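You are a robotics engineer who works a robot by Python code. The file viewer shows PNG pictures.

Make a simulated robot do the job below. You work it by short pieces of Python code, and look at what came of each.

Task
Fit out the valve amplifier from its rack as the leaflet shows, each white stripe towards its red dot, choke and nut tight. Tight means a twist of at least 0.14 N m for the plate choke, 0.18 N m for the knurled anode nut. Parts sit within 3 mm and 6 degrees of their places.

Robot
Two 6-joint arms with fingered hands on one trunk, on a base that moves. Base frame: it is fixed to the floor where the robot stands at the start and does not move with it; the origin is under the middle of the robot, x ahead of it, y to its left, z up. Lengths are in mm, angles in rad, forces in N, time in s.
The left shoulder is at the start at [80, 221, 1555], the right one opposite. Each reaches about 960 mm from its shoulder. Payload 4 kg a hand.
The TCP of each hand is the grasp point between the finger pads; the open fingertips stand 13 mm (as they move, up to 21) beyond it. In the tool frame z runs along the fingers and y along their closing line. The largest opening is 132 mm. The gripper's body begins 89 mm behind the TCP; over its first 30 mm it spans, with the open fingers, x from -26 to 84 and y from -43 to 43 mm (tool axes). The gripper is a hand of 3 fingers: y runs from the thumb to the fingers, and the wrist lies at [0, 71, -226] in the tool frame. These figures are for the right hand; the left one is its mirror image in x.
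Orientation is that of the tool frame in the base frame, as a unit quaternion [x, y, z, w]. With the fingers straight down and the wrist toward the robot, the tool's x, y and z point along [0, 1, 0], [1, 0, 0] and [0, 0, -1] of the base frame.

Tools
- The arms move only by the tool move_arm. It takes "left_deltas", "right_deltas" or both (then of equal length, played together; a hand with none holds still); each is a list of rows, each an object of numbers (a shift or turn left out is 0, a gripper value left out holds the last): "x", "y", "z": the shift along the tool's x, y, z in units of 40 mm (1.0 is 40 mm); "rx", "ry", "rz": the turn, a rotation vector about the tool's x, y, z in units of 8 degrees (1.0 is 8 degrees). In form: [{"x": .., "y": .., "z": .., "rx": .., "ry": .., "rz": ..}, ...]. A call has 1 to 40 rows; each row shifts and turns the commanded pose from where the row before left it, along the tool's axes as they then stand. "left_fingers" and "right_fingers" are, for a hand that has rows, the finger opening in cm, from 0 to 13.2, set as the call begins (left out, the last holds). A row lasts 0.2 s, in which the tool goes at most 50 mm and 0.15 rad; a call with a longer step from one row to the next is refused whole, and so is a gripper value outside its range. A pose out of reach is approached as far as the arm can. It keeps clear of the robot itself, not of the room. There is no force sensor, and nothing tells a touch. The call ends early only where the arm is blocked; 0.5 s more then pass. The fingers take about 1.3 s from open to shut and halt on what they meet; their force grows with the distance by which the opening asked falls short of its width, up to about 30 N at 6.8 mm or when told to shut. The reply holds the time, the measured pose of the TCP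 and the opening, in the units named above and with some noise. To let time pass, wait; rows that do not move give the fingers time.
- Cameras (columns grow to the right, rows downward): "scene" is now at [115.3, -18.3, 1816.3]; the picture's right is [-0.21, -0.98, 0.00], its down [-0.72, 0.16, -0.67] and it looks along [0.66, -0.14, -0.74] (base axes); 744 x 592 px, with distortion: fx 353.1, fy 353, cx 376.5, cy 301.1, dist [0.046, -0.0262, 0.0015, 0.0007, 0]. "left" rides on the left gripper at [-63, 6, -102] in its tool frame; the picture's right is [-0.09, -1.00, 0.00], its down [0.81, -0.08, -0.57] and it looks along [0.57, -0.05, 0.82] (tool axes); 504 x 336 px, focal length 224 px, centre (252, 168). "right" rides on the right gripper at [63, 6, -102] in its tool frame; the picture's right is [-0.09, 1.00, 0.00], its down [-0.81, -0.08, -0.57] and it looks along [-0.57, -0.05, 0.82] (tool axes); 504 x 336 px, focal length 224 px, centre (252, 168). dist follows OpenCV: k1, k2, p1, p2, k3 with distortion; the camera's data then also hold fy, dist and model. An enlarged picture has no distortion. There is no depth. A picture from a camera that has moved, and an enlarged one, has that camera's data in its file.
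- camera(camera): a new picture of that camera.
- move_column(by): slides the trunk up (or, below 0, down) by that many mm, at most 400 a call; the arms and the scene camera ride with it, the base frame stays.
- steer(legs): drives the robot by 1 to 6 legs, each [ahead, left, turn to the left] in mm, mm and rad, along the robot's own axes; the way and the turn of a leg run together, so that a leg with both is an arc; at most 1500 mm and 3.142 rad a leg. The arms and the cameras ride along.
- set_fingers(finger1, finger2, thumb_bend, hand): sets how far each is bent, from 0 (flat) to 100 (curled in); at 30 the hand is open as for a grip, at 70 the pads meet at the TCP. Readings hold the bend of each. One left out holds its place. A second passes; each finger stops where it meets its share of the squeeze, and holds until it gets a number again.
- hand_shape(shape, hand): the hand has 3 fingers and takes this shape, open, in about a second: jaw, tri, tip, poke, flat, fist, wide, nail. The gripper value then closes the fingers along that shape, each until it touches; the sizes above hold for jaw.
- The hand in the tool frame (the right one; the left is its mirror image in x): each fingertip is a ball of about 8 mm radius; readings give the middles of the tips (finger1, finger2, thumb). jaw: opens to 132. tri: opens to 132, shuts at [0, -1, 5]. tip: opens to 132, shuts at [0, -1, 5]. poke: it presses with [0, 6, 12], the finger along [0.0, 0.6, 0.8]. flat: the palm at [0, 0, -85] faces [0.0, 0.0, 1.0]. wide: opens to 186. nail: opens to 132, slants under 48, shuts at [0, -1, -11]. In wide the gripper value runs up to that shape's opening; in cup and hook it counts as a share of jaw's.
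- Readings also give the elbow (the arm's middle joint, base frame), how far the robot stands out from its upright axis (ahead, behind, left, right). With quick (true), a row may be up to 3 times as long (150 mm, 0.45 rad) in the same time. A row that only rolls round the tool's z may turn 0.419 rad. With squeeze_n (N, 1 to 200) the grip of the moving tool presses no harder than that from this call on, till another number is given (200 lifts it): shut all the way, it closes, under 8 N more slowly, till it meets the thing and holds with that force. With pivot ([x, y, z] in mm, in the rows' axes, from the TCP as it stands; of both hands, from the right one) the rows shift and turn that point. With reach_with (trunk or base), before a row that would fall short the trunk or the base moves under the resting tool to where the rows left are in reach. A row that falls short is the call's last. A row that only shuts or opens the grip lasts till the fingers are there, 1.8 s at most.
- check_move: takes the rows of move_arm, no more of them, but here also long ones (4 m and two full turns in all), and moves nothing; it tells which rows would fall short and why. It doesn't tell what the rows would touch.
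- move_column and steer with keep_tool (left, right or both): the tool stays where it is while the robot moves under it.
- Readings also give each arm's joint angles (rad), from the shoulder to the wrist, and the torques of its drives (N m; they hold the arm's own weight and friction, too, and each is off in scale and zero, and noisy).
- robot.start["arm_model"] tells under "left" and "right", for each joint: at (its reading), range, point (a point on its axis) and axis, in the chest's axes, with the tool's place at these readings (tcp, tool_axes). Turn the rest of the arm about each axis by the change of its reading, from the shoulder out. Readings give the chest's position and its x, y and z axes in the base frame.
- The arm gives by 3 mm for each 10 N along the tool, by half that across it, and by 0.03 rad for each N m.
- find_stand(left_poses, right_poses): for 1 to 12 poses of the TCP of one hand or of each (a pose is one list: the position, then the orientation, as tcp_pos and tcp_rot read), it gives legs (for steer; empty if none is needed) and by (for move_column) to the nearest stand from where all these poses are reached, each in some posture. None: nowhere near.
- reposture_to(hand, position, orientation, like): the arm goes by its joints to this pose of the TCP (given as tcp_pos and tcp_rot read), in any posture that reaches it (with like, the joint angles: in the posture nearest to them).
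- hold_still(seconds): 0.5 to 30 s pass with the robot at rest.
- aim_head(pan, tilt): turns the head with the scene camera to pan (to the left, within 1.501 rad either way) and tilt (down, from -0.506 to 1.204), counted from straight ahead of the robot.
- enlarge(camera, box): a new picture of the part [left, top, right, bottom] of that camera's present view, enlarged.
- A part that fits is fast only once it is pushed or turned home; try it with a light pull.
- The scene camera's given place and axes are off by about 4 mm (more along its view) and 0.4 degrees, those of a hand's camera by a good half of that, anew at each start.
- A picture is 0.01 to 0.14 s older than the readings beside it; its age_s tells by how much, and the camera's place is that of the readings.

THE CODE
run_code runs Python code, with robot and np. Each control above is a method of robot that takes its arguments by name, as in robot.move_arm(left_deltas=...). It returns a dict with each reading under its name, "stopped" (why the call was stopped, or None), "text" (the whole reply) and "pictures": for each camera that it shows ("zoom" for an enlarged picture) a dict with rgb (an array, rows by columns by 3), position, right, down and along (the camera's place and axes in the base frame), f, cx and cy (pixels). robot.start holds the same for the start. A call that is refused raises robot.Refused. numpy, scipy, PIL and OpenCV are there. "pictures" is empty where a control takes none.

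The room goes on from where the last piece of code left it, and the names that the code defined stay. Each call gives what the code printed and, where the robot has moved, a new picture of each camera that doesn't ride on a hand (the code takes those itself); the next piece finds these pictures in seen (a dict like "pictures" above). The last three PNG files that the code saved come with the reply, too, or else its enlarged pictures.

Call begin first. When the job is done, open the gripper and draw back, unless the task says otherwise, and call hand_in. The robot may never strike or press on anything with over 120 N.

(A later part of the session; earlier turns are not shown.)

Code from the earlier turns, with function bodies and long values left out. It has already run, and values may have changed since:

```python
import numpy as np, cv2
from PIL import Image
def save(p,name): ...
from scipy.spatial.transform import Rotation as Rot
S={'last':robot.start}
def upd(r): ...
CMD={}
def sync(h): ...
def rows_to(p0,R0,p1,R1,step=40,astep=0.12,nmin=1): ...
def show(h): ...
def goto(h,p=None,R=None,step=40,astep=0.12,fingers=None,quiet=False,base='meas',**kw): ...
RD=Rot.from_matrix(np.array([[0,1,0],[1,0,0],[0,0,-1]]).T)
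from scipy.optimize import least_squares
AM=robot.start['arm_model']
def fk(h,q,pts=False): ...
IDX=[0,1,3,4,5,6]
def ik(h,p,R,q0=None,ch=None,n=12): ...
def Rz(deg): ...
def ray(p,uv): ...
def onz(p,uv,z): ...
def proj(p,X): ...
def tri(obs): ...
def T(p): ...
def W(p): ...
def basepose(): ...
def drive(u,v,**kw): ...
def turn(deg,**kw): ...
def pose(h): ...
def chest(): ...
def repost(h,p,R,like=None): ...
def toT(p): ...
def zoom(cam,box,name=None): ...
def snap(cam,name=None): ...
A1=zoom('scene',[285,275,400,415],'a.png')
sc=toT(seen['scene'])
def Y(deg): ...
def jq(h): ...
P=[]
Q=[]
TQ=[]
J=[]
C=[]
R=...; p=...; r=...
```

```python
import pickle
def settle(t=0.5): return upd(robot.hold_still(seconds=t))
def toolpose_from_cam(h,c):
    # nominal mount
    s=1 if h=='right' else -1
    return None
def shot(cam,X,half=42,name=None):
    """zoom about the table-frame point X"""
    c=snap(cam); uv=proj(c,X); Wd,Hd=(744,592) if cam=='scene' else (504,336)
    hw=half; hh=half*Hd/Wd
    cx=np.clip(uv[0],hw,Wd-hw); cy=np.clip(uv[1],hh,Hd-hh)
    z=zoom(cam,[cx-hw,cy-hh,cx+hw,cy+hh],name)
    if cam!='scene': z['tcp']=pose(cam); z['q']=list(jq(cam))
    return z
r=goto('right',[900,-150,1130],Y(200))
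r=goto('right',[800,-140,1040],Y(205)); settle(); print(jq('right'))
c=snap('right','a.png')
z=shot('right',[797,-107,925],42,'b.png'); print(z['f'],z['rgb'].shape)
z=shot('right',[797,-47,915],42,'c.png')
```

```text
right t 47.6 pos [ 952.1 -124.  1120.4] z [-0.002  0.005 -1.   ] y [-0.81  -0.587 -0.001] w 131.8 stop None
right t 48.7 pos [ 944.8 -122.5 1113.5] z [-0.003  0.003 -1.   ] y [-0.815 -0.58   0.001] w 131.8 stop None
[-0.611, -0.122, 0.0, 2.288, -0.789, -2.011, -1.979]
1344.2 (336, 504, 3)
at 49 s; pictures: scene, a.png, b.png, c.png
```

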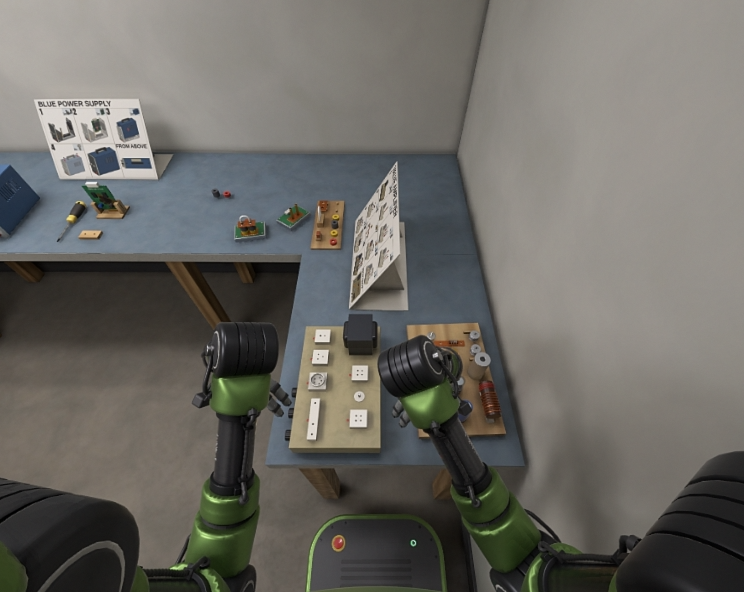

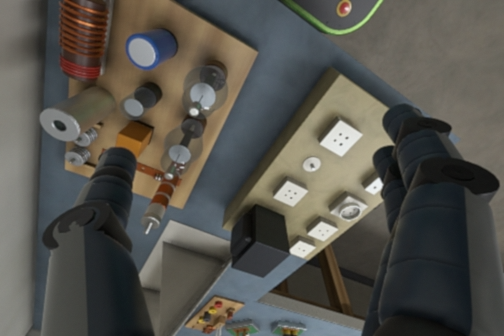

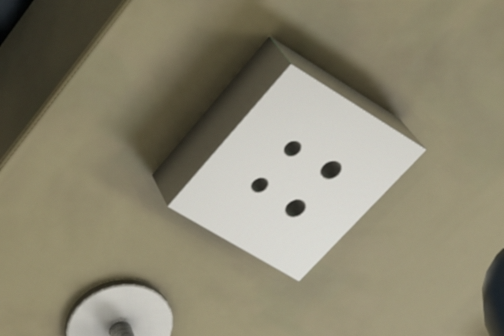

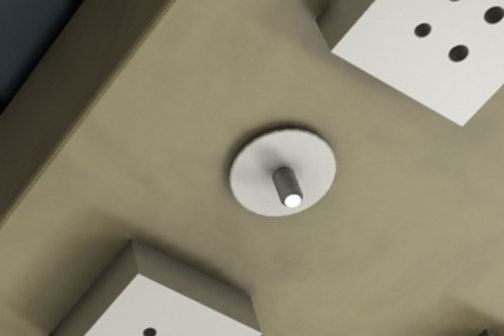

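```python
class Short(Exception): pass
def pathcheck(h,p0,R0,p1,R1,q=None,n=None,margin=0.015):
    q=np.array(jq(h) if q is None else q); rv=(R0.inv()*R1).as_rotvec()
    n=n or max(1,int(np.linalg.norm(p1-p0)/40),int(np.linalg.norm(rv)/0.15))
    rg=np.array(AM[h]['range'])[IDX]
    for i in range(1,n+1):
        t=i/n; s=ik(h,p0+(p1-p0)*t,R0*Rot.from_rotvec(rv*t),q0=q)
        if not s: return None,'no ik at %.2f from %s'%(t,np.round(q,2))
        if np.abs(s[0]-q).max()>0.9: return None,'jump at %.2f'%t
        q=s[0]
        if t==1 and (np.minimum(q[IDX]-rg[:,0],rg[:,1]-q[IDX]).min()<margin or q[3]<0.3): return None,'limit at %.2f %s'%(t,np.round(q,2))
    return q,'ok'
def goto(h,p=None,R=None,step=40,astep=0.12,fingers=None,quiet=False,base='meas',check=True,**kw):
    p0,R0=pose(h) if base=='meas' else CMD[h]
    p=p0 if p is None else np.array(p,float); R=R0 if R is None else R
    if check:
        q,msg=pathcheck(h,p0,R0,p,R)
        if q is None: raise Short('precheck '+msg)
    rows=rows_to(p0,R0,p,R,step,astep)
    while rows:
        a={h+'_deltas':rows[:40]}; rows=rows[40:]
        if fingers is not None: a[h+'_fingers']=fingers/10
        r=upd(robot.move_arm(**a,**kw))
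        bad=[l for l in r['text'].split('\n') if 'out of reach' in l or 'short' in l or 'blocked' in l]
        if r['stopped'] or bad:
            show(h); sync(h); raise Short(str(r['stopped'])+' '+str(bad))
    CMD[h]=(p,R)
    if not quiet: show(h)
    return r
def yawrange(h,p,ch=None):
    out=[];q=None
    for y in range(-90,270,10):
        s=ik(h,p,Y(y),q0=q,ch=ch) if q is not None else []
        if not s: s=[u for u in ik(h,p,Y(y),n=5,ch=ch) if u[5]<0]
        s=[u for u in s if u[3]>0.3]
        if s: q=s[0]; out.append(y)
        else: q=None
    runs=[];
    for y in out:
        if runs and y-runs[-1][1]==10: runs[-1][1]=y
        else: runs.append([y,y])
    return runs
for n,p in dict(choke=[980,70,1020],valveR=[988,-85,985],cap=[1060,-85,940],nut=[1070,100,880],cap_far=[1130,150,890],stud=[797,-47,1090],capsock=[680,130,1000],coilsock=[680,-100,970]).items():
    print(n,yawrange('right',p))
```

```text
choke [[-90, -90], [-70, 20], [200, 260]]
valveR [[-90, -90], [-70, 20], [190, 260]]
cap [[-80, 20], [190, 260]]
nut [[-80, 30], [140, 260]]
cap_far [[-90, -10], [250, 250]]
stud [[-70, -70], [-40, 30]]
capsock [[-50, 10]]
coilsock [[-60, -50], [-30, 80]]
at 49 s; pictures: none, as the robot has not moved
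```

```python
def relrange(d,z,cz=1585):
    ch=(np.array([0,0,cz]),np.eye(3)); p=[74+d,-220,z]
    ok=[];q=None
    s=[u for u in ik('right',p,Y(-150),n=10,ch=ch) if u[5]<0 and u[3]>0.3]
    if not s: return None
    q=s[0]; last=-150
    for y in range(-145,1,5):
        s=[u for u in ik('right',p,Y(y),q0=q,ch=ch) if u[3]>0.3]
        if not s: break
        q=s[0]; last=y
    return last
for z in [880,950,1020,1090,1150]:
    print(z,[(d,relrange(d,z)) for d in [250,300,350,400,450,500,550,600,650]])
```

```text
880 [(250, -35), (300, -30), (350, -20), (400, 0), (450, 0), (500, -65), (550, -105), (600, None), (650, None)]
950 [(250, -65), (300, -65), (350, -60), (400, -55), (450, -45), (500, 0), (550, -60), (600, -100), (650, -150)]
1020 [(250, -80), (300, -80), (350, -80), (400, -75), (450, -70), (500, -65), (550, -45), (600, -65), (650, -110)]
1090 [(250, -95), (300, -95), (350, -95), (400, -90), (450, -85), (500, -80), (550, -70), (600, -50), (650, -80)]
1150 [(250, -110), (300, -110), (350, -105), (400, -100), (450, -100), (500, -90), (550, -85), (600, -75), (650, -60)]
at 49 s; pictures: none, as the robot has not moved
```

```python
def fkw(h,q):
    cp,cR=chest(); p,R=fk(h,q); return cR@p+cp, Rot.from_matrix(cR@R)
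def sol(h,p,R):
    s=[u for u in ik(h,p,R,n=14) if u[5]<0 and u[3]>0.3]
    if not s: raise Short('no solution')
    return s[0]
def sweep(h,q1,pts=((0,0,13),(0,71,-226),(84,0,-102),(0,84,0),(0,-84,0))):
    q0=np.array(jq(h)); A=[]
    for t in np.linspace(0,1,21):
        p,R=fkw(h,q0+(q1-q0)*t); P=np.array(pts,float)
        if h=='left': P[:,0]*=-1
        A.append(p+R.apply(P))
    A=np.array(A).reshape(-1,3); return A.min(0).round(),A.max(0).round()
def flip(h,p,R,go=True,**kw):
    q=sol(h,p,R); print('q',np.round(q,2),'sweep',sweep(h,q,**kw))
    if go: return repost(h,p,R,q)
r=upd(robot.move_column(by=30)); show('right'); print(chest()[0])
goto('right',[930,-200,1130],Y(235))
flip('right',[900,-170,1130],Y(-20),go=False)
```

```text
right t 50.4 pos [ 944.7 -122.  1143.5] z [-0.003  0.003 -1.   ] y [-0.815 -0.58   0.001] w 131.8 stop None
[ 839.20935673 -487.71498396 1584.8       ]
right t 51.5 pos [ 929.2 -199.6 1130.9] z [ 0.001  0.006 -1.   ] y [-0.573 -0.82  -0.006] w 131.8 stop None
q [-0.39 -0.31  0.    2.4   0.49 -1.57  2.45] sweep (array([ 776., -273., 1112.]), array([1009.,  -19., 1358.]))
at 51 s; pictures: scene
```

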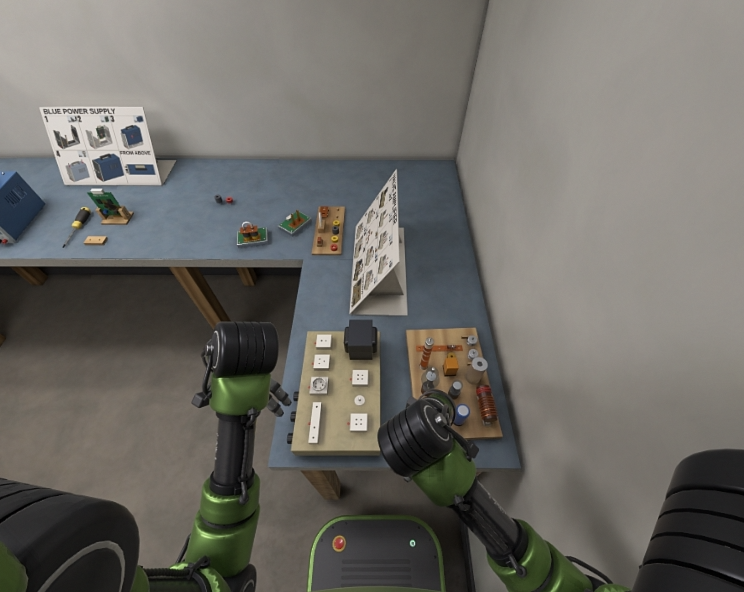

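```python
flip('right',[900,-170,1130],Y(-20))
goto('right',[790,-20,1100],Y(-5))
goto('right',[790,-20,1010],Y(0)); settle(); show('right')
c=snap('right','a.png')
z=shot('right',[797,-107,925],42,'b.png')
z=shot('right',[680,-100,925],70,'c.png')
```

```text
q [-0.39 -0.31  0.    2.4   0.49 -1.57  2.45] sweep (array([ 776., -273., 1112.]), array([1009.,  -19., 1358.]))
right t 56.7 pos [ 901.4 -169.3 1129.7] z [-0.    -0.003 -1.   ] y [ 0.941 -0.338  0.001] w 131.8 stop None
[-0.401, -0.321, 0.0, 2.417, 0.49, -1.574, 2.457]
right t 58.4 pos [ 788.7  -18.8 1101.8] z [ 0.001  0.004 -1.   ] y [ 0.995 -0.096  0.001] w 131.8 stop None
right t 59.6 pos [ 791.4  -21.5 1009. ] z [-0.004 -0.005 -1.   ] y [ 1.    -0.    -0.004] w 131.8 stop None
right t 60.1 pos [ 791.1  -21.8 1008.5] z [-0.003 -0.003 -1.   ] y [ 1.    -0.003 -0.003] w 131.8 stop None
at 60 s; pictures: scene, a.png, b.png, c.png
```

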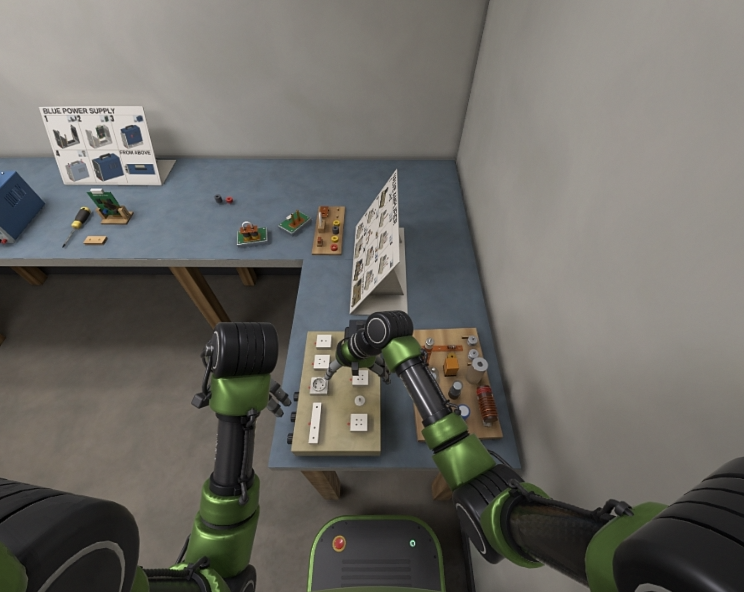

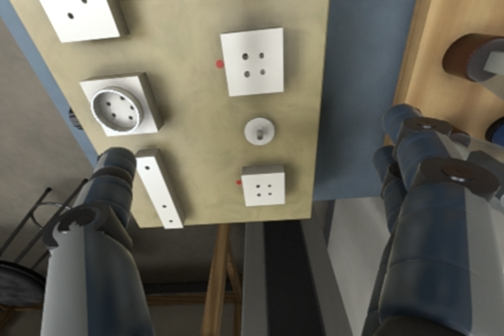

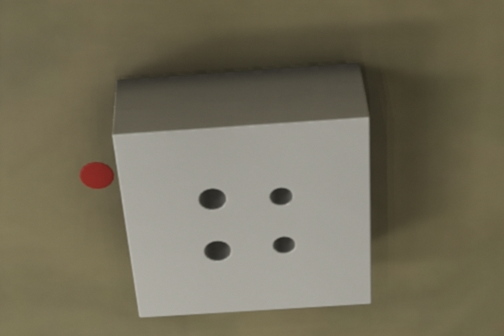

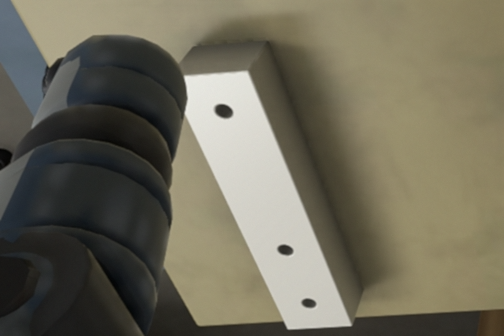

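```python
G0=dict(cap=[(307,123),(323,123)],relay=[(299,192),(318,201),(297,209)],drv=[(286,283),(306,279),(312,290),(304,301),(286,295)],
 coil=[(289,371),(281,447),(277,484)],vF=[(456,253),(472,253),(455,268),(472,268)],vN=[(450,419),(468,419),(450,436),(468,436)])
print(tri([(A1,(450,436)),(shot('right',[797,-107,925]),(217,250))]))
def blobs(z,rmin=2,rmax=40):
    g=cv2.cvtColor(np.asarray(z['rgb']).astype(np.uint8),cv2.COLOR_RGB2GRAY).astype(np.float32)
    g=cv2.GaussianBlur(g,(0,0),0.7)
    k=int(rmax*2+1)
    bg=cv2.morphologyEx(g,cv2.MORPH_CLOSE,cv2.getStructuringElement(cv2.MORPH_ELLIPSE,(k,k)))
    ratio=g/np.maximum(bg,1)
    up=cv2.resize(ratio,None,fx=4,fy=4,interpolation=cv2.INTER_CUBIC)
    m=(up<0.76).astype(np.uint8)
    cs,_=cv2.findContours(m,cv2.RETR_LIST,cv2.CHAIN_APPROX_NONE); out=[]
    for c in cs:
        if len(c)<20: continue
        (x,y),(a,b),an=cv2.fitEllipse(c); A=cv2.contourArea(c)
        if a<=0 or not (0.93<A/(np.pi*a*b/4)<1.05): continue
        r=max(a,b)/8
        if r<rmin or r>rmax or min(a,b)/max(a,b)<0.15: continue
        x=(x+.5)/4; y=(y+.5)/4   # pixel-corner convention
        if not(0<=x<g.shape[1] and 0<=y<g.shape[0]) or ratio[int(y),int(x)]>0.76: continue
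        out.append((x,y,r))
    return np.array(out).reshape(-1,3)
def match(z,X,tolmm=8,rad=2.3):
    X=np.array(X); uv=proj(z,X); d=np.linalg.norm(X.mean(0)-z['position']); s=z['f']/d
    B=blobs(z,rad*s*0.5,rad*s*2.0)
    if len(B)==0: return {}
    best=None
    for i in range(len(uv)):
        for b in B:
            t=b[:2]-uv[i]
            if np.linalg.norm(t)>tolmm*s: continue
            D=np.linalg.norm((uv+t)[:,None]-B[None,:,:2],axis=2); j=D.argmin(1); e=D.min(1); ok=e<1.6*s
            sc=(ok.sum(),-np.linalg.norm(t))
            if best is None or sc>best[0]: best=(sc,{k:B[j[k]] for k in range(len(uv)) if ok[k]})
    return best[1] if best and best[0][0]>=min(2,len(X)) else {}
SR1=zoom('scene',[400,320,510,445],'a.png')
```

```text
(array([ 788.43316875, -117.31180442,  934.46750788]), [1.43, 1.43])
at 60 s; pictures: a.png
```

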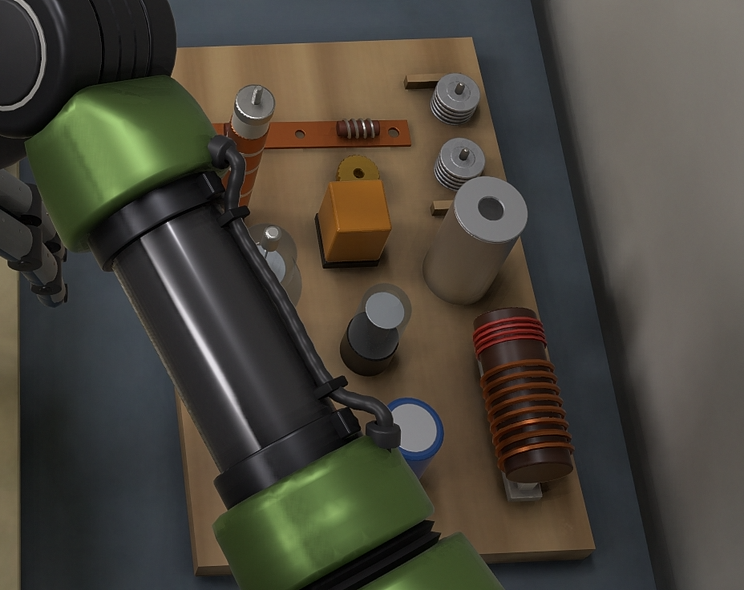

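```python
G={k:np.array([onz(A1,uv,934) for uv in v]) for k,v in G0.items()}
for k in G: print(k,np.round(G[k].mean(0),1))
OBS=[]
def survey(cam,tag,groups=None,half=42):
    c=snap(cam); Wd,Hd=(744,592) if cam=='scene' else (504,336); res={}
    items=[]
    for k in (groups or G):
        if k=='coil': items+= [(k,[0]),(k,[1,2])]
        else: items.append((k,list(range(len(G[k])))))
    for k,idx in items:
        X=G[k][idx]; m=X.mean(0)
        if (m-c['position'])@c['along']<30: continue
        uv=proj(c,m)
        if not(10<uv[0]<Wd-10 and 10<uv[1]<Hd-10): continue
        z=shot(cam,m,half if cam!='scene' else 62)
        mt=match(z,X)
        for i,b in mt.items(): OBS.append(dict(cam=cam,tag=tag,k=k,i=idx[i],uv=b[:2],r=b[2],z={kk:vv for kk,vv in z.items() if kk!='rgb'}))
        if mt: res[k+str(idx[0])]=(len(mt),np.round(np.mean([b[:2]-proj(z,X[i]) for i,b in mt.items()],0)/z['f']*np.linalg.norm(m-z['position']),1).tolist())
    print(tag,res)
goto('left',[500,-200,1170],Y(-25))
survey('right','r0')
views=[([790,-20,1100],-10),([790,-110,1030],-30),([760,-90,1000],10),([700,-60,1020],0),([690,40,1060],-20),([690,130,1070],-5),([740,60,1100],30),([740,-60,1060],-45)]
for i,(p,y) in enumerate(views):
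    try:
        p0,_=pose('right')
        goto('right',p,Y(y),quiet=True); settle(1.0); survey('right','r%d'%(i+1))
    except Short as e: print(i,e)
```

```text
cap [682.5 120.1 934. ]
relay [681.   54.7 934. ]
drv [683.4 -14.7 934. ]
coil [ 682.6 -116.   934. ]
vF [792.    8.2 934. ]
vN [ 792.4 -111.4  934. ]
Traceback (most recent call last):
  File "code23", line 21, in <module>
    goto('left',[500,-200,1170],Y(-25))
    ~~~~^^^^^^^^^^^^^^^^^^^^^^^^^^^^^^^
  File "code18", line 19, in goto
    if q is None: raise Short('precheck '+msg)
                  ^^^^^^^^^^^^^^^^^^^^^^^^^^^^
Short: precheck no ik at 1.00 from [ 0.09 -0.32  0.    2.56 -0.59 -1.78 -2.39]
at 60 s; pictures: none, as the robot has not moved
```

```python
goto('left',[440,-130,1150],Y(-20))
survey('right','r0')
views=[([790,-20,1100],-10),([790,-110,1030],-30),([760,-90,1000],10),([700,-60,1020],0),([690,40,1060],-20),([690,110,1090],-5),([740,60,1100],30),([740,-60,1060],-35)]
for i,(p,y) in enumerate(views):
    try:
        goto('right',p,Y(y),quiet=True); settle(1.0); survey('right','r%d'%(i+1))
    except Short as e: print(i,e)
```

```text
left t 61.5 pos [ 440.5 -129.9 1150.6] z [ 0.008 -0.001 -1.   ] y [ 0.938 -0.348  0.008] w 131.9 stop None
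r0 {'drv0': (5, [4.4, -0.7]), 'coil0': (1, [4.3, -0.8]), 'coil1': (2, [4.2, -0.5]), 'vF0': (4, [5.0, -0.3]), 'vN0': (4, [3.9, -0.0])}
r1 {'relay0': (3, [3.0, -3.5]), 'drv0': (5, [2.9, -1.7]), 'coil0': (1, [3.0, -1.3]), 'coil1': (2, [3.2, -0.5]), 'vF0': (4, [4.8, -2.1]), 'vN0': (4, [4.0, -0.5])}
r2 {'drv0': (5, [1.2, -2.7]), 'coil0': (1, [1.8, -2.0]), 'coil1': (2, [2.3, -1.0]), 'vN0': (4, [3.1, -1.6])}
r3 {'coil0': (1, [2.7, -2.0]), 'coil1': (2, [2.5, -1.4]), 'vN0': (4, [2.7, -1.0])}
r4 {'drv0': (4, [3.1, -2.8]), 'coil0': (1, [2.7, -1.8]), 'coil1': (2, [2.7, -1.0]), 'vN0': (4, [4.1, -1.0])}
r5 {'relay0': (3, [3.1, -3.3]), 'drv0': (3, [3.1, -2.3]), 'coil0': (1, [3.3, -2.0]), 'coil1': (2, [3.5, -1.5]), 'vF0': (4, [5.9, -3.2])}
r6 {'cap0': (2, [1.8, -2.3]), 'relay0': (3, [1.8, -1.2]), 'drv0': (4, [1.7, -0.3]), 'coil0': (1, [2.1, -0.3]), 'coil1': (2, [2.2, 0.2]), 'vF0': (4, [3.5, -0.6]), 'vN0': (4, [3.1, 0.2])}
r7 {'relay0': (3, [2.4, -1.8]), 'drv0': (4, [1.8, -1.2]), 'coil0': (1, [2.1, -1.1]), 'coil1': (2, [2.0, -0.8]), 'vF0': (4, [2.9, -0.4]), 'vN0': (4, [2.2, -0.3])}
r8 {'relay0': (3, [0.5, -4.4]), 'drv0': (5, [1.3, -2.1]), 'coil0': (1, [1.6, -1.5]), 'coil1': (2, [2.1, -0.6]), 'vN0': (4, [3.6, -1.4])}
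at 81 s; pictures: scene, 208_zoom.png, 210_zoom.png, 212_zoom.png
```

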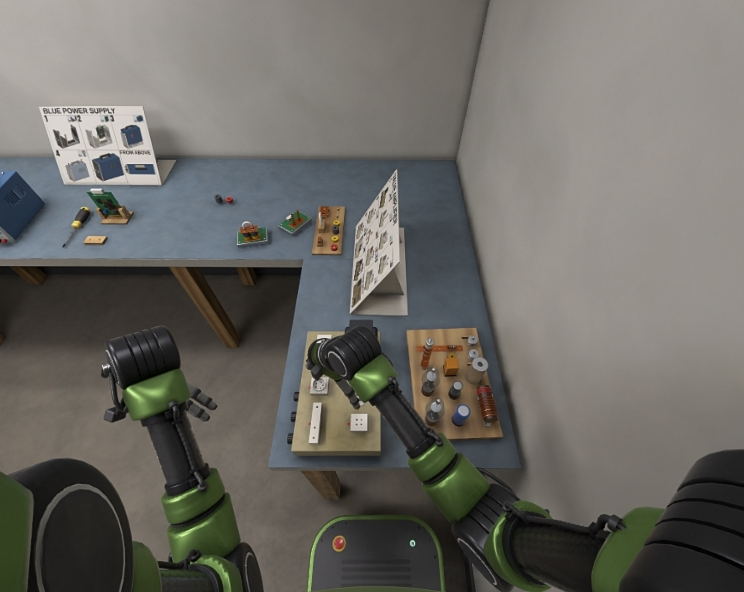

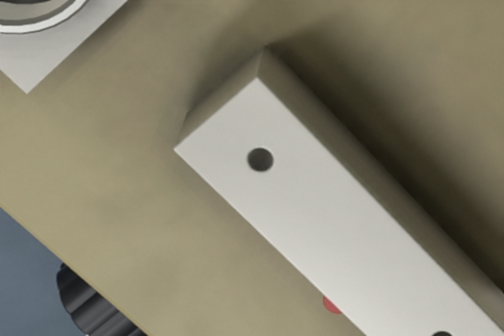

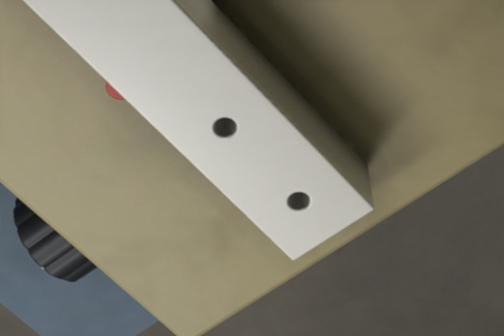

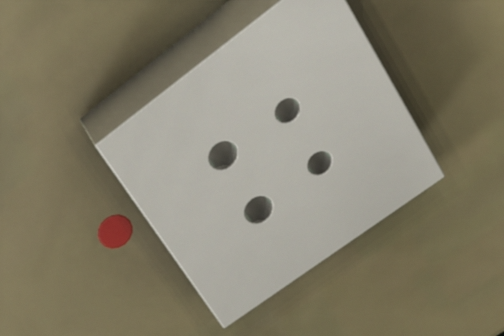

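```python
goto('right',[800,-120,1120],Y(-25),quiet=True); goto('right',[900,-180,1130],Y(-30)); settle(1.0)
survey('scene','s0')
SR2=zoom('scene',[400,320,510,445],'a.png')
views=[([600,-100,1080],-30),([600,-90,1010],-45),([600,40,1040],-50),([620,100,1060],-60),([690,20,1060],-20),([700,-100,1030],0),([690,-120,1000],-45)]
for i,(p,y) in enumerate(views):
    try:
        goto('left',p,Y(y),quiet=True); settle(1.0); survey('left','l%d'%(i+1))
    except Short as e: print(i,e)
c=snap('left','b.png')
```

```text
right t 83.1 pos [ 902.  -178.1 1130.8] z [-0.007 -0.    -1.   ] y [ 0.866 -0.5   -0.006] w 131.8 stop None
s0 {'cap0': (2, [0.4, -0.4]), 'relay0': (3, [0.2, -0.5]), 'drv0': (4, [0.1, -0.4]), 'coil0': (1, [0.4, -0.4]), 'coil1': (2, [0.6, -0.2]), 'vF0': (4, [0.5, -0.2]), 'vN0': (4, [0.4, -0.6])}
l1 {'cap0': (2, [-0.1, 4.4]), 'relay0': (3, [0.2, 4.0]), 'drv0': (3, [0.7, 3.8]), 'coil0': (1, [0.9, 3.9]), 'coil1': (2, [1.3, 4.0]), 'vF0': (4, [-0.2, 3.7])}
l2 {'cap0': (2, [-0.0, 4.1]), 'relay0': (3, [0.1, 3.6]), 'drv0': (3, [0.4, 3.3]), 'coil0': (1, [0.5, 3.2]), 'coil1': (2, [0.7, 3.3]), 'vF0': (4, [-0.5, 3.7])}
l3 {'cap0': (2, [1.2, 4.4]), 'relay0': (3, [1.4, 4.1]), 'drv0': (3, [2.0, 4.2]), 'coil0': (1, [3.0, 4.8])}
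l4 {'cap0': (2, [1.7, 4.2]), 'relay0': (3, [1.8, 4.1]), 'drv0': (3, [2.2, 4.2])}
l5 {'cap0': (2, [-1.3, 5.1]), 'relay0': (3, [-0.9, 5.0]), 'drv0': (3, [-0.4, 5.3]), 'vF0': (4, [-1.4, 4.5])}
5 precheck no ik at 1.00 from [-0.41 -0.    0.    1.84 -0.73 -1.96 -1.53]
l7 {'relay0': (3, [-0.6, 5.3]), 'drv0': (3, [-0.4, 4.5]), 'coil0': (1, [-0.1, 4.3]), 'coil1': (2, [0.2, 4.2]), 'vF0': (4, [-1.0, 4.7]), 'vN0': (4, [-0.1, 3.9])}
at 98 s; pictures: scene, a.png, b.png
```

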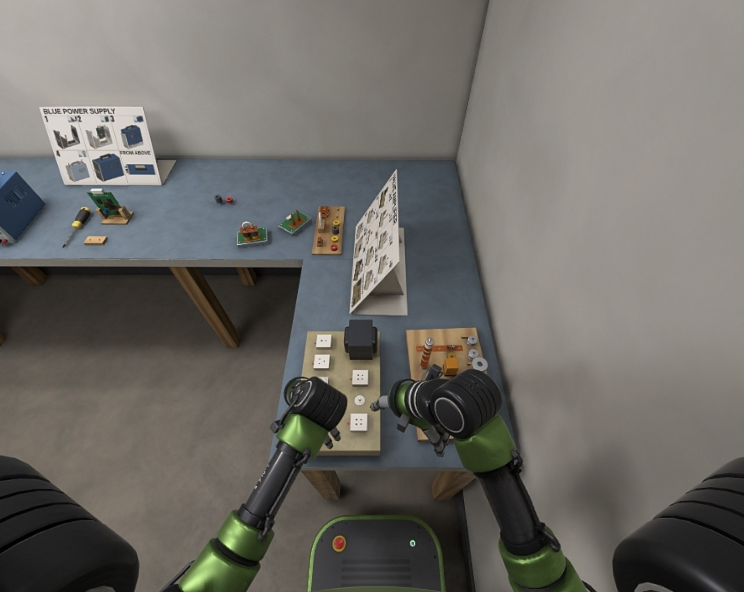

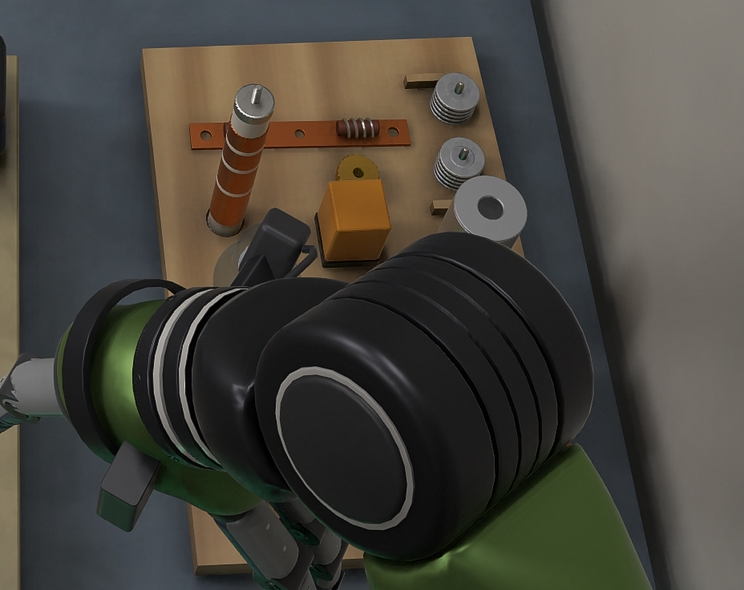

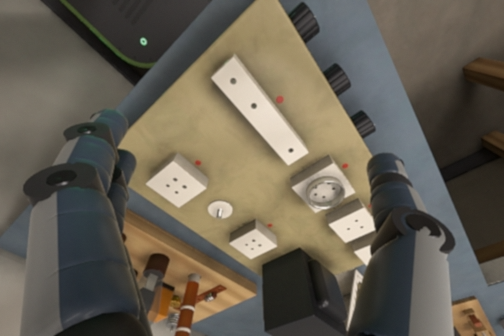

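```python
def adj(z,d):
    """apply offset d (3 trans in camera axes, 3 rot) to picture data"""
    M=np.array([z['right'],z['down'],z['along']]).T
    U,_,Vt=np.linalg.svd(M); M=U@Vt
    q=dict(z); q['position']=np.array(z['position'])+M@d[:3]; M2=M@Rot.from_rotvec(d[3:6]).as_matrix()
    q['right'],q['down'],q['along']=M2.T
    return q
def bundle(OBS,sp=0.4,sr=0.0015):
    keys=[(k,i) for k in G for i in range(len(G[k]))]; kid={k:n for n,k in enumerate(keys)}
    tags=sorted({o['tag'] for o in OBS}); cams=['right','left','scene']; grp=list(G)
    nk=len(keys)
    x0=np.r_[np.array([G[k][i][:2] for k,i in keys]).ravel(),[G[k][0][2] for k in grp],np.zeros(18),np.zeros(6*len(tags))]
    Mo=[]
    for o in OBS:
        M=np.array([o['z']['right'],o['z']['down'],o['z']['along']]).T; U,_,Vt=np.linalg.svd(M); Mo.append(U@Vt)
    Mo=np.array(Mo); Po=np.array([o['z']['position'] for o in OBS]); F=np.array([o['z']['f'] for o in OBS]); Cc=np.array([[o['z']['cx'],o['z']['cy']] for o in OBS]); UV=np.array([o['uv'] for o in OBS])
    ki=np.array([kid[(o['k'],o['i'])] for o in OBS]); gi=np.array([grp.index(o['k']) for o in OBS]); ci=np.array([cams.index(o['cam']) for o in OBS]); ti=np.array([tags.index(o['tag']) for o in OBS])
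    def un(x):
        a=2*nk; b=a+len(grp); return x[:a].reshape(-1,2),x[a:b],x[b:b+18].reshape(3,6),x[b+18:].reshape(-1,6)
    def res(x):
        xy,zz,cm,vw=un(x); X=np.c_[xy[ki],zz[gi]]; d=cm[ci]+vw[ti]
        c=np.einsum('nji,nj->ni',Mo,X-Po)-d[:,:3]; c=Rot.from_rotvec(d[:,3:]).inv().apply(c)
        return Cc+F[:,None]*c[:,:2]/c[:,2:]-UV
    def f(x):
        xy,zz,cm,vw=un(x)
        return np.r_[res(x).ravel()/0.7,(cm[:,:3]/3).ravel(),(cm[:,3:]/0.006).ravel(),(vw[:,:3]/sp).ravel(),(vw[:,3:]/sr).ravel()]
    s=least_squares(f,x0,loss='soft_l1',x_scale='jac'); xy,zz,cm,vw=un(s.x); e=np.linalg.norm(res(s.x),axis=1)
    return {k:np.array([np.r_[xy[kid[(k,i)]],zz[grp.index(k)]] for i in range(len(G[k]))]) for k in G},dict(zip(cams,cm)),dict(zip(tags,vw)),e
G1,CM,VW,e=bundle(OBS)
print('px err',np.percentile(e,[50,90,99,100]).round(2))
for k in G1: print(k,G1[k].mean(0).round(2),(G1[k]-G1[k].mean(0))[:,:2].round(2).tolist(), [round(float(np.median([o['r']/o['z']['f']*((G1[k][i]-o['z']['position'])@o['z']['along']) for o in OBS if o['k']==k and o['i']==i])),2) for i in range(len(G1[k]))])
for k in CM: print(k,CM[k].round(4))
for k in VW: print(k,VW[k].round(4))
```

```text
px err [ 0.13  0.31  1.14 10.57]
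cap [684.04 121.73 933.62] [[-6.0, 0.0], [6.0, -0.0]] [2.69, 1.89]
relay [682.41  55.72 933.74] [[-4.33, 6.99], [8.66, 0.0], [-4.33, -7.0]] [1.96, 1.95, 1.94]
drv [684.56 -14.24 933.79] [[-8.66, 4.69], [4.17, 8.18], [8.94, -0.02], [4.17, -8.2], [-8.62, -4.65]] [2.07, 2.02, 2.04, 2.07, 2.01]
coil [ 683.92 -115.87  933.6 ] [[0.03, 42.63], [-0.0, -9.33], [-0.03, -33.3]] [2.5, 2.51, 2.47]
vF [794.16   8.68 933.87] [[-5.8, 5.91], [5.82, 5.5], [-5.81, -5.89], [5.79, -5.51]] [2.37, 1.97, 2.36, 1.96]
vN [ 794.11 -111.27  933.87] [[-5.81, 5.91], [5.82, 5.48], [-5.81, -5.89], [5.8, -5.51]] [2.34, 1.96, 2.33, 1.94]
right [-1.0477  0.1505  1.0162 -0.0004 -0.0013 -0.0026]
left [-1.2252 -2.2497 -0.4263  0.0028  0.0011 -0.0039]
scene [ 0.3787  0.4758 -4.143   0.0013  0.0016  0.0011]
l1 [-0.1439 -0.1775 -0.6665 -0.0004 -0.0007 -0.0003]
l2 [ 0.0689  0.2244 -0.1027 -0.0006 -0.0002  0.0014]
l3 [-0.1656  0.052  -0.0433  0.0001 -0.0004 -0.0007]
l4 [-0.1239  0.1615  0.5034 -0.0012 -0.0001  0.0004]
l5 [ 0.5918 -0.2358  0.2069  0.0011  0.0014 -0.0003]
l7 [-0.0127 -0.0645 -0.0189  0.0014  0.0005 -0.0004]
r0 [-0.8468 -0.3074 -1.4362  0.0008 -0.0005 -0.0003]
r1 [-0.4528 -0.18    0.6183  0.0006 -0.0006 -0.0004]
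r2 [-0.1231 -0.2548  0.3801  0.0001  0.0002 -0.0003]
r3 [ 0.3197  0.5707 -0.7537 -0.0009  0.0004  0.0001]
r4 [-0.1154  0.452   0.143  -0.0005  0.0004 -0.0002]
r5 [-0.4077  0.4517 -0.112  -0.0012 -0.0008 -0.0002]
r6 [ 0.699  -0.3606 -0.0721  0.0008  0.0004  0.0026]
r7 [ 0.9954  0.161  -0.1598 -0.0009 -0.0004  0.001 ]
r8 [ 0.2156 -0.2054  0.6254  0.0009  0.0009 -0.0016]
s0 [ 0.0067  0.0084 -0.0435  0.0001  0.0001  0.0001]
at 98 s; pictures: none, as the robot has not moved
```

```python
G=G1; STUD=(G['vF'].mean(0)+G['vN'].mean(0))/2; print(STUD)
_zoom0=zoom; _snap0=snap
def zoom(cam,box,name=None): return adj(_zoom0(cam,box,name),CM[cam])
def snap(cam,name=None): return adj(_snap0(cam,name),CM[cam])
goto('left',[690,-120,1060],Y(-45),quiet=True); goto('left',[540,-80,1080],Y(-45))
goto('right',[850,-130,1130],Y(-20),quiet=True); settle(1.0)
SR3=shot('scene',[1060,10,900],66,'a.png')
goto('right',[1000,40,1130],Y(-20),quiet=True); goto('right',[1000,130,1110],Y(-10)); settle(1.0)
V1=snap('right','b.png'); V1z=shot('right',[1060,60,900],110,'c.png')
```

```text
[794.1384062  -51.29683622 933.87069481]
left t 100.6 pos [ 541.1  -78.4 1078.7] z [ 0.001 -0.006 -1.   ] y [ 0.708 -0.706  0.005] w 131.9 stop None
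right t 106.9 pos [1000.4  128.8 1109.8] z [ 0.001  0.004 -1.   ] y [ 0.985 -0.172  0.001] w 131.8 stop None
at 108 s; pictures: scene, a.png, b.png, c.png
```

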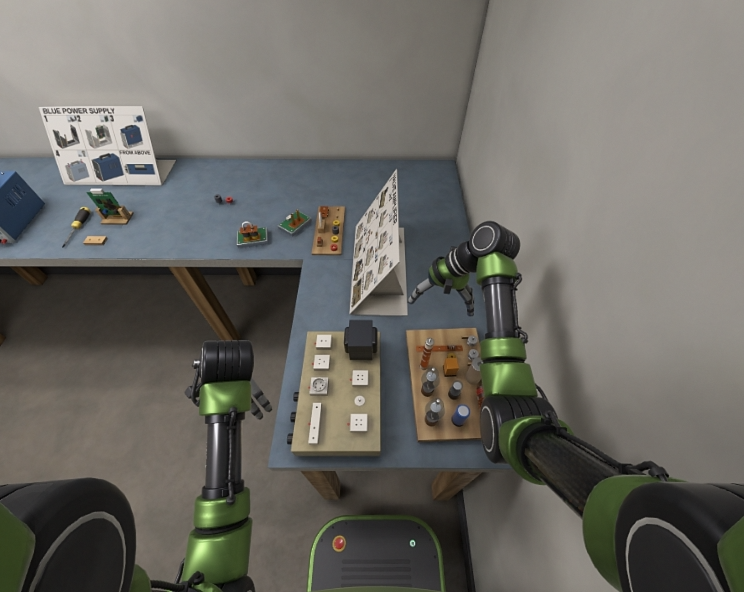

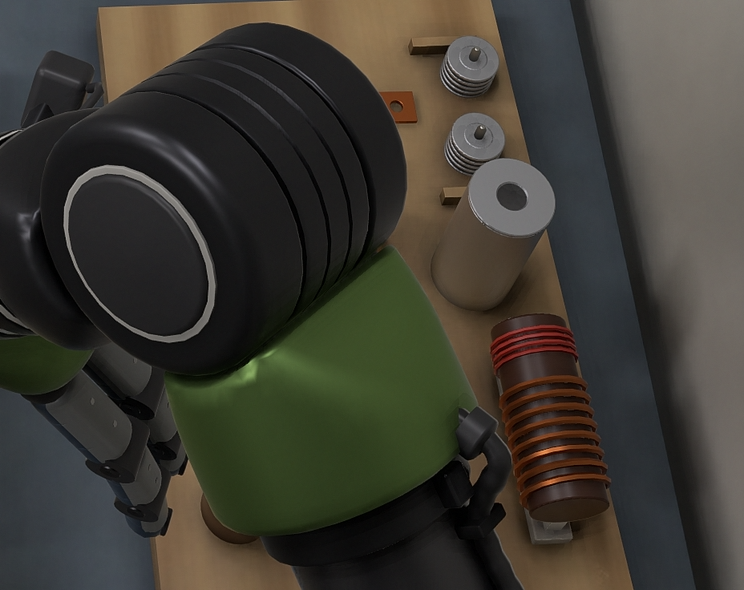

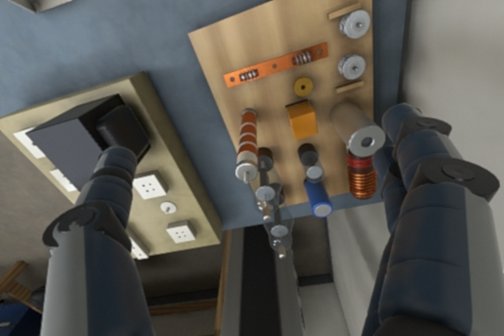

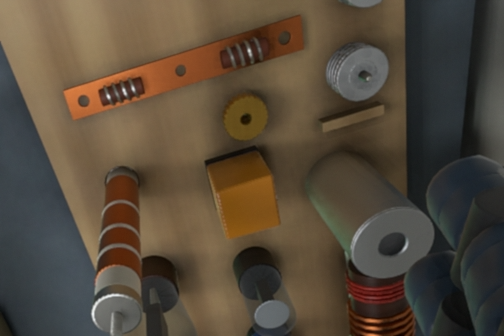

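```python
V1a=zoom('right',[205,90,331,200],None); V1b=zoom('right',[280,0,406,110],None); V1c=zoom('right',[240,130,390,270],None)
def mosaic(zs,name,cols=2):
    ims=[np.asarray(z['rgb']).astype(np.uint8) if isinstance(z,dict) else z for z in zs]
    H=max(i.shape[0] for i in ims); Wd=max(i.shape[1] for i in ims); rows=(len(ims)+cols-1)//cols
    M=np.zeros((H*rows,Wd*cols,3),np.uint8)
    for n,i in enumerate(ims): M[H*(n//cols):H*(n//cols)+i.shape[0],Wd*(n%cols):Wd*(n%cols)+i.shape[1]]=i
    Image.fromarray(M).save(name); return Wd,H
def mount(h):
    s=1 if h=='right' else -1
    M=np.array([[-0.09,s*1.0,0],[-0.81*s,-0.08,-0.57],[-0.57*s,-0.05,0.82]]).T
    U,_,Vt=np.linalg.svd(M); return np.array([63.*s,6,-102]),U@Vt
def campose(h,c,tgt,roll):
    c=np.array(c,float); a=np.array(tgt,float)-c; a/=np.linalg.norm(a)
    rgt=np.cross([0,0,1],a); rgt/=np.linalg.norm(rgt); dn=np.cross(a,rgt)   # roll 0: picture upside down, as with fingers down
    M=np.array([rgt,dn,a]).T@Rot.from_euler('z',roll,degrees=True).as_matrix()
    pm,Mm=mount(h); R=M@Mm.T
    return c-R@pm,Rot.from_matrix(R)
for roll in [0,-20,20,-40,40,60,90]:
    p,R=campose('left',[720,-40,1090],[1050,10,920],roll)
    print(roll,p.round(),R.apply([0,0,1]).round(2),R.apply([0,1,0]).round(2),pathcheck('left',*pose('left'),p,R))
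print(mosaic([V1a,V1b,V1c],'a.png'))
```

```text
0 [ 823.  -24. 1030.] [ 0.46  0.07 -0.88] [ 0.07 -1.   -0.05] (array([-0.34189848, -0.16323116,  0.        ,  1.89288382,  0.08415805, -0.86763592, -2.59022296]), 'ok')
-20 [ 823.  -26. 1030.] [ 0.51 -0.12 -0.85] [ 0.22 -0.94  0.26] (array([-0.30374018, -0.04590674,  0.        ,  1.82005855,  0.09456848, -1.17645119, -2.38895184]), 'ok')
20 [ 822.  -22. 1030.] [ 0.45  0.27 -0.85] [-0.09 -0.93 -0.34] (array([-0.35685523, -0.26574801,  0.        ,  1.90208641,  0.20965627, -0.52434687, -2.91972572]), 'ok')
-40 [ 824.  -28. 1031.] [ 0.58 -0.28 -0.76] [ 0.34 -0.77  0.54] (array([-0.25403852,  0.0692956 ,  0.        ,  1.69262868,  0.15319329, -1.4297708 , -2.21862079]), 'ok')
40 [ 823.  -20. 1031.] [ 0.47  0.45 -0.76] [-0.25 -0.76 -0.6 ] (None, 'no ik at 0.89 from [-0.29 -0.4   0.    2.01  0.08 -0.4  -2.93]')
60 [ 823.  -18. 1033.] [ 0.52  0.58 -0.63] [-0.38 -0.49 -0.78] (None, 'no ik at 0.73 from [-0.24 -0.48  0.    2.05 -0.04 -0.3  -2.91]')
90 [ 825.  -17. 1036.] [ 0.64  0.68 -0.37] [-0.5   0.   -0.86] (None, 'no ik at 0.57 from [-0.2  -0.55  0.    2.07 -0.35 -0.18 -2.69]')
(504, 336)
at 108 s; pictures: a.png
```

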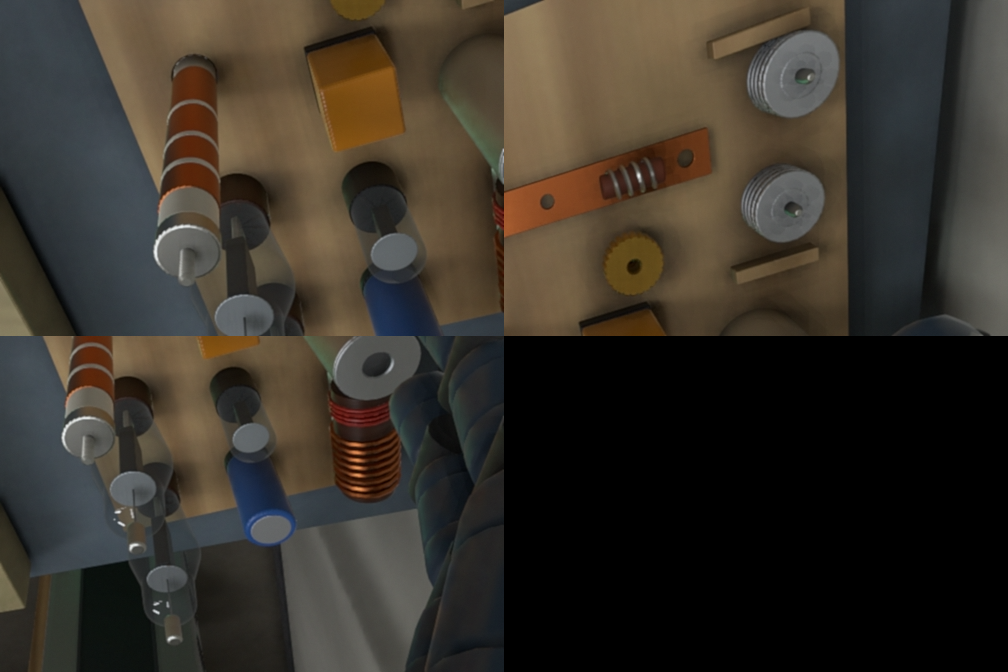

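```python
p,R=campose('left',[720,-80,1075],[1050,0,930],-10); print(p)
goto('left',p,R); settle(1.0)
L1=snap('left','a.png')
L1a=shot('left',[990,70,960],125); L1b=shot('left',[990,-50,950],125); L1c=shot('left',[1100,110,890],60); L1d=shot('left',[1100,-60,910],70)
mosaic([L1a,L1b,L1c,L1d],'b.png')
```

```text
[ 824.79544697  -55.33422576 1021.91032234]
left t 110.0 pos [ 821.7  -55.2 1020.7] z [ 0.54   0.034 -0.841] y [ 0.23  -0.967  0.109] w 131.9 stop None
at 111 s; pictures: scene, a.png, b.png
```

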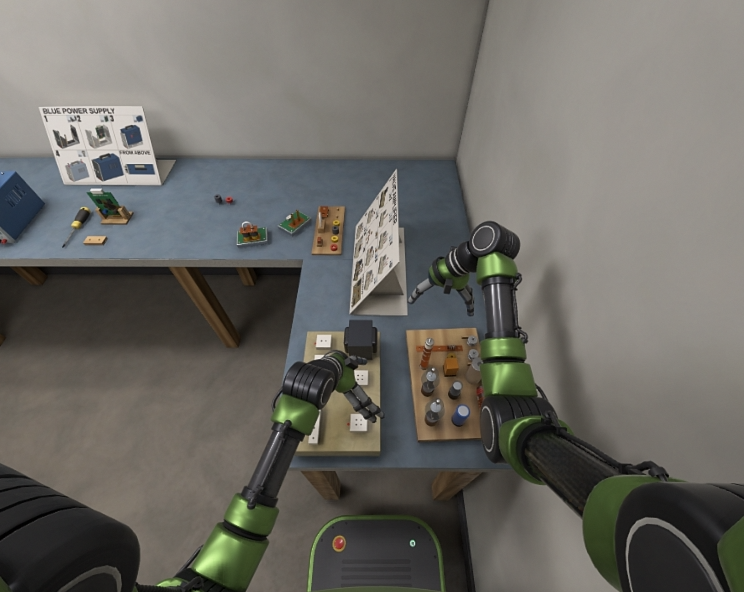

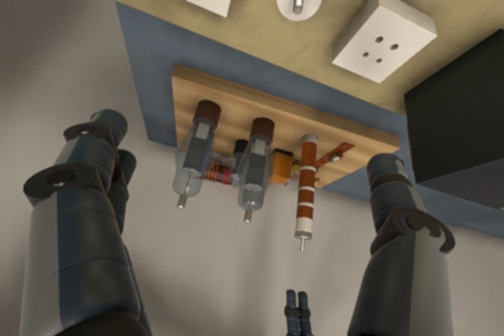

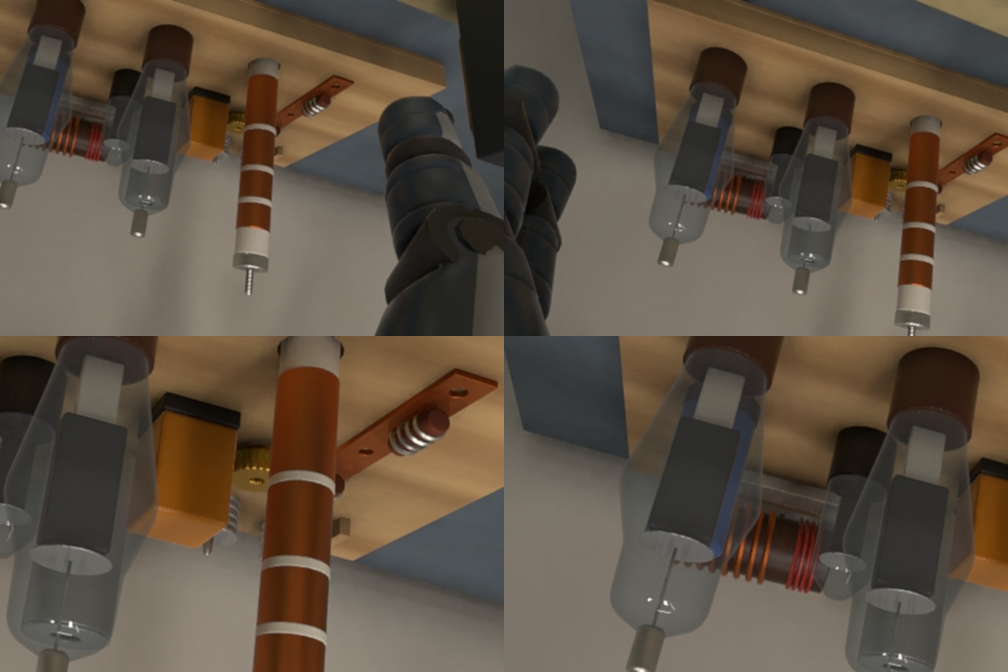

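```python
SR1c=adj(SR1,CM['scene']); SR2c=adj(SR2,CM['scene'])
def tp(n,obs):
    X,e=tri(obs); print(n,X.round(1),e); return X
tp('choke tip',[(L1a,(248,292)),(V1a,(187,277)),(SR2c,(257,90))])
tp('choke top',[(L1a,(250,265)),(V1a,(187,251)),(SR2c,(254,102))])
tp('valve1 top',[(L1a,(137,233)),(V1c,(137,212)),(SR1c,(272,233))])
tp('valve2 top',[(L1b,(161,262)),(V1c,(175,303))])
tp('cap top',[(V1c,(271,192)),(SR1c,(411,425))])
tp('can top',[(V1z,(393,244)),(SR1c,(491,208))])
tp('nut',[(V1b,(130,267)),(SR1c,(358,172)),(L1c,(257,145))])
for a,b in zip([(83,101),(180,70),(285,38)],[(206,134),(300,133),(394,131)]): tp('strap',[(V1z,a),(SR2c,b)])
tp('ac1',[(V1b,(304,77)),(SR3,(475,52))]); tp('ac2',[(V1b,(293,211)),(SR3,(481,129))])
tp('drv disc',[(V1a,(393,251)),(SR1c,(384,311))])
tp('rack corner',[(V1,(189,33)),(SR2c,(142,48)),(L1a,(444,66))])
def ortho(z,O,ex,ey,xr,yr,s=6,grid=10,label=(0,0)):
    """resample picture z on the plane O+x*ex+y*ey; y is up in the result"""
    xs=np.arange(xr[0],xr[1],1/s)+.5/s; ys=np.arange(yr[1],yr[0],-1/s)-.5/s
    X=np.array(O,float)+xs[None,:,None]*np.array(ex,float)+ys[:,None,None]*np.array(ey,float)
    uv=(proj(z,X)-0.5).astype(np.float32)
    im=cv2.remap(np.asarray(z['rgb']).astype(np.uint8),uv[...,0],uv[...,1],cv2.INTER_CUBIC)
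    im=np.clip(255*(im/255.)**0.75,0,255).astype(np.uint8).copy()
    if grid:
        ov=im.copy()
        for x in np.arange(np.ceil((xr[0]+label[0])/grid)*grid,xr[1]+label[0],grid):
            px=int(round((x-label[0]-xr[0])*s-.5)); cv2.line(ov,(px,0),(px,im.shape[0]),(0,255,255),1)
        for y in np.arange(np.ceil((yr[0]+label[1])/grid)*grid,yr[1]+label[1],grid):
            py=int(round((yr[1]-y+label[1])*s-.5)); cv2.line(ov,(0,py),(im.shape[1],py),(0,255,255),1)
        im=cv2.addWeighted(ov,0.3,im,0.7,0)
        for x in np.arange(np.ceil((xr[0]+label[0])/grid)*grid,xr[1]+label[0],grid):
            px=int(round((x-label[0]-xr[0])*s)); cv2.putText(im,'%g'%x,(px+1,im.shape[0]-4),0,0.35,(255,255,0),1)
        for y in np.arange(np.ceil((yr[0]+label[1])/grid)*grid,yr[1]+label[1],grid):
            py=int(round((yr[1]-y+label[1])*s)); cv2.putText(im,'%g'%y,(1,py-2),0,0.35,(255,255,0),1)
    return im
def side(z,P,zr,w=30,s=5,grid=10):
    d=np.array(P[:2],float)-z['position'][:2]; d/=np.linalg.norm(d); ex=np.array([d[1],-d[0],0])
    return ortho(z,[P[0],P[1],0],ex,[0,0,1],(-w,w),zr,s,grid)
def top(z,P,w=30,s=6,grid=10,wy=None):
    wy=wy or w
    return ortho(z,P,[1,0,0],[0,1,0],(-w,w),(-wy,wy),s,grid,label=(P[0],P[1]))
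```

```text
choke tip [ 976.6   65.4 1045.7] [0.62, 0.56, 0.41]
choke top [ 976.4   65.5 1030.5] [1.07, 1.09, 0.61]
valve1 top [ 980.1   -9.5 1025.8] [1.05, 1.1, 0.6]
valve2 top [ 984.4  -89.8 1025.5] [0.95, 0.95]
cap top [1056.1  -87.5  958.7] [0.6, 0.6]
can top [1114.6   31.   974.1] [0.63, 0.63]
nut [1059.7   90.9  898.3] [1.13, 0.57, 0.75]
strap [968.6 122.9 887.3] [0.12, 0.12]
strap [1028.8  124.4  886.3] [0.07, 0.07]
strap [1089.2  125.6  887.3] [0.42, 0.42]
ac1 [1129.5  145.6  910.3] [0.91, 0.91]
ac2 [1125.    99.   911.3] [0.84, 0.84]
drv disc [1052.6  -19.2  946.7] [0.36, 0.36]
rack corner [930.7 191.6 867.8] [2.79, 5.97, 4.22]
at 111 s; pictures: none, as the robot has not moved
```

```python
L1e=shot('left',[976.5,65.5,1000],55); L1f=shot('left',[976.5,65.5,905],55); L1g=shot('left',[984.4,-89.8,985],60); L1h=shot('left',[984.4,-89.8,915],60)
mosaic([side(L1e,[976.5,65.5],(960,1055),30,6),side(L1f,[976.5,65.5],(865,960),30,6),side(L1g,[984.4,-89.8],(945,1040),30,6),side(L1h,[984.4,-89.8],(865,960),30,6)],'a.png',cols=4)
mosaic([top(V1z,[1040,100,887],100,4,wy=60),top(SR2c,[1040,100,887],100,4,wy=60)],'b.png',cols=1)
```

```text
at 111 s; pictures: a.png, b.png
```

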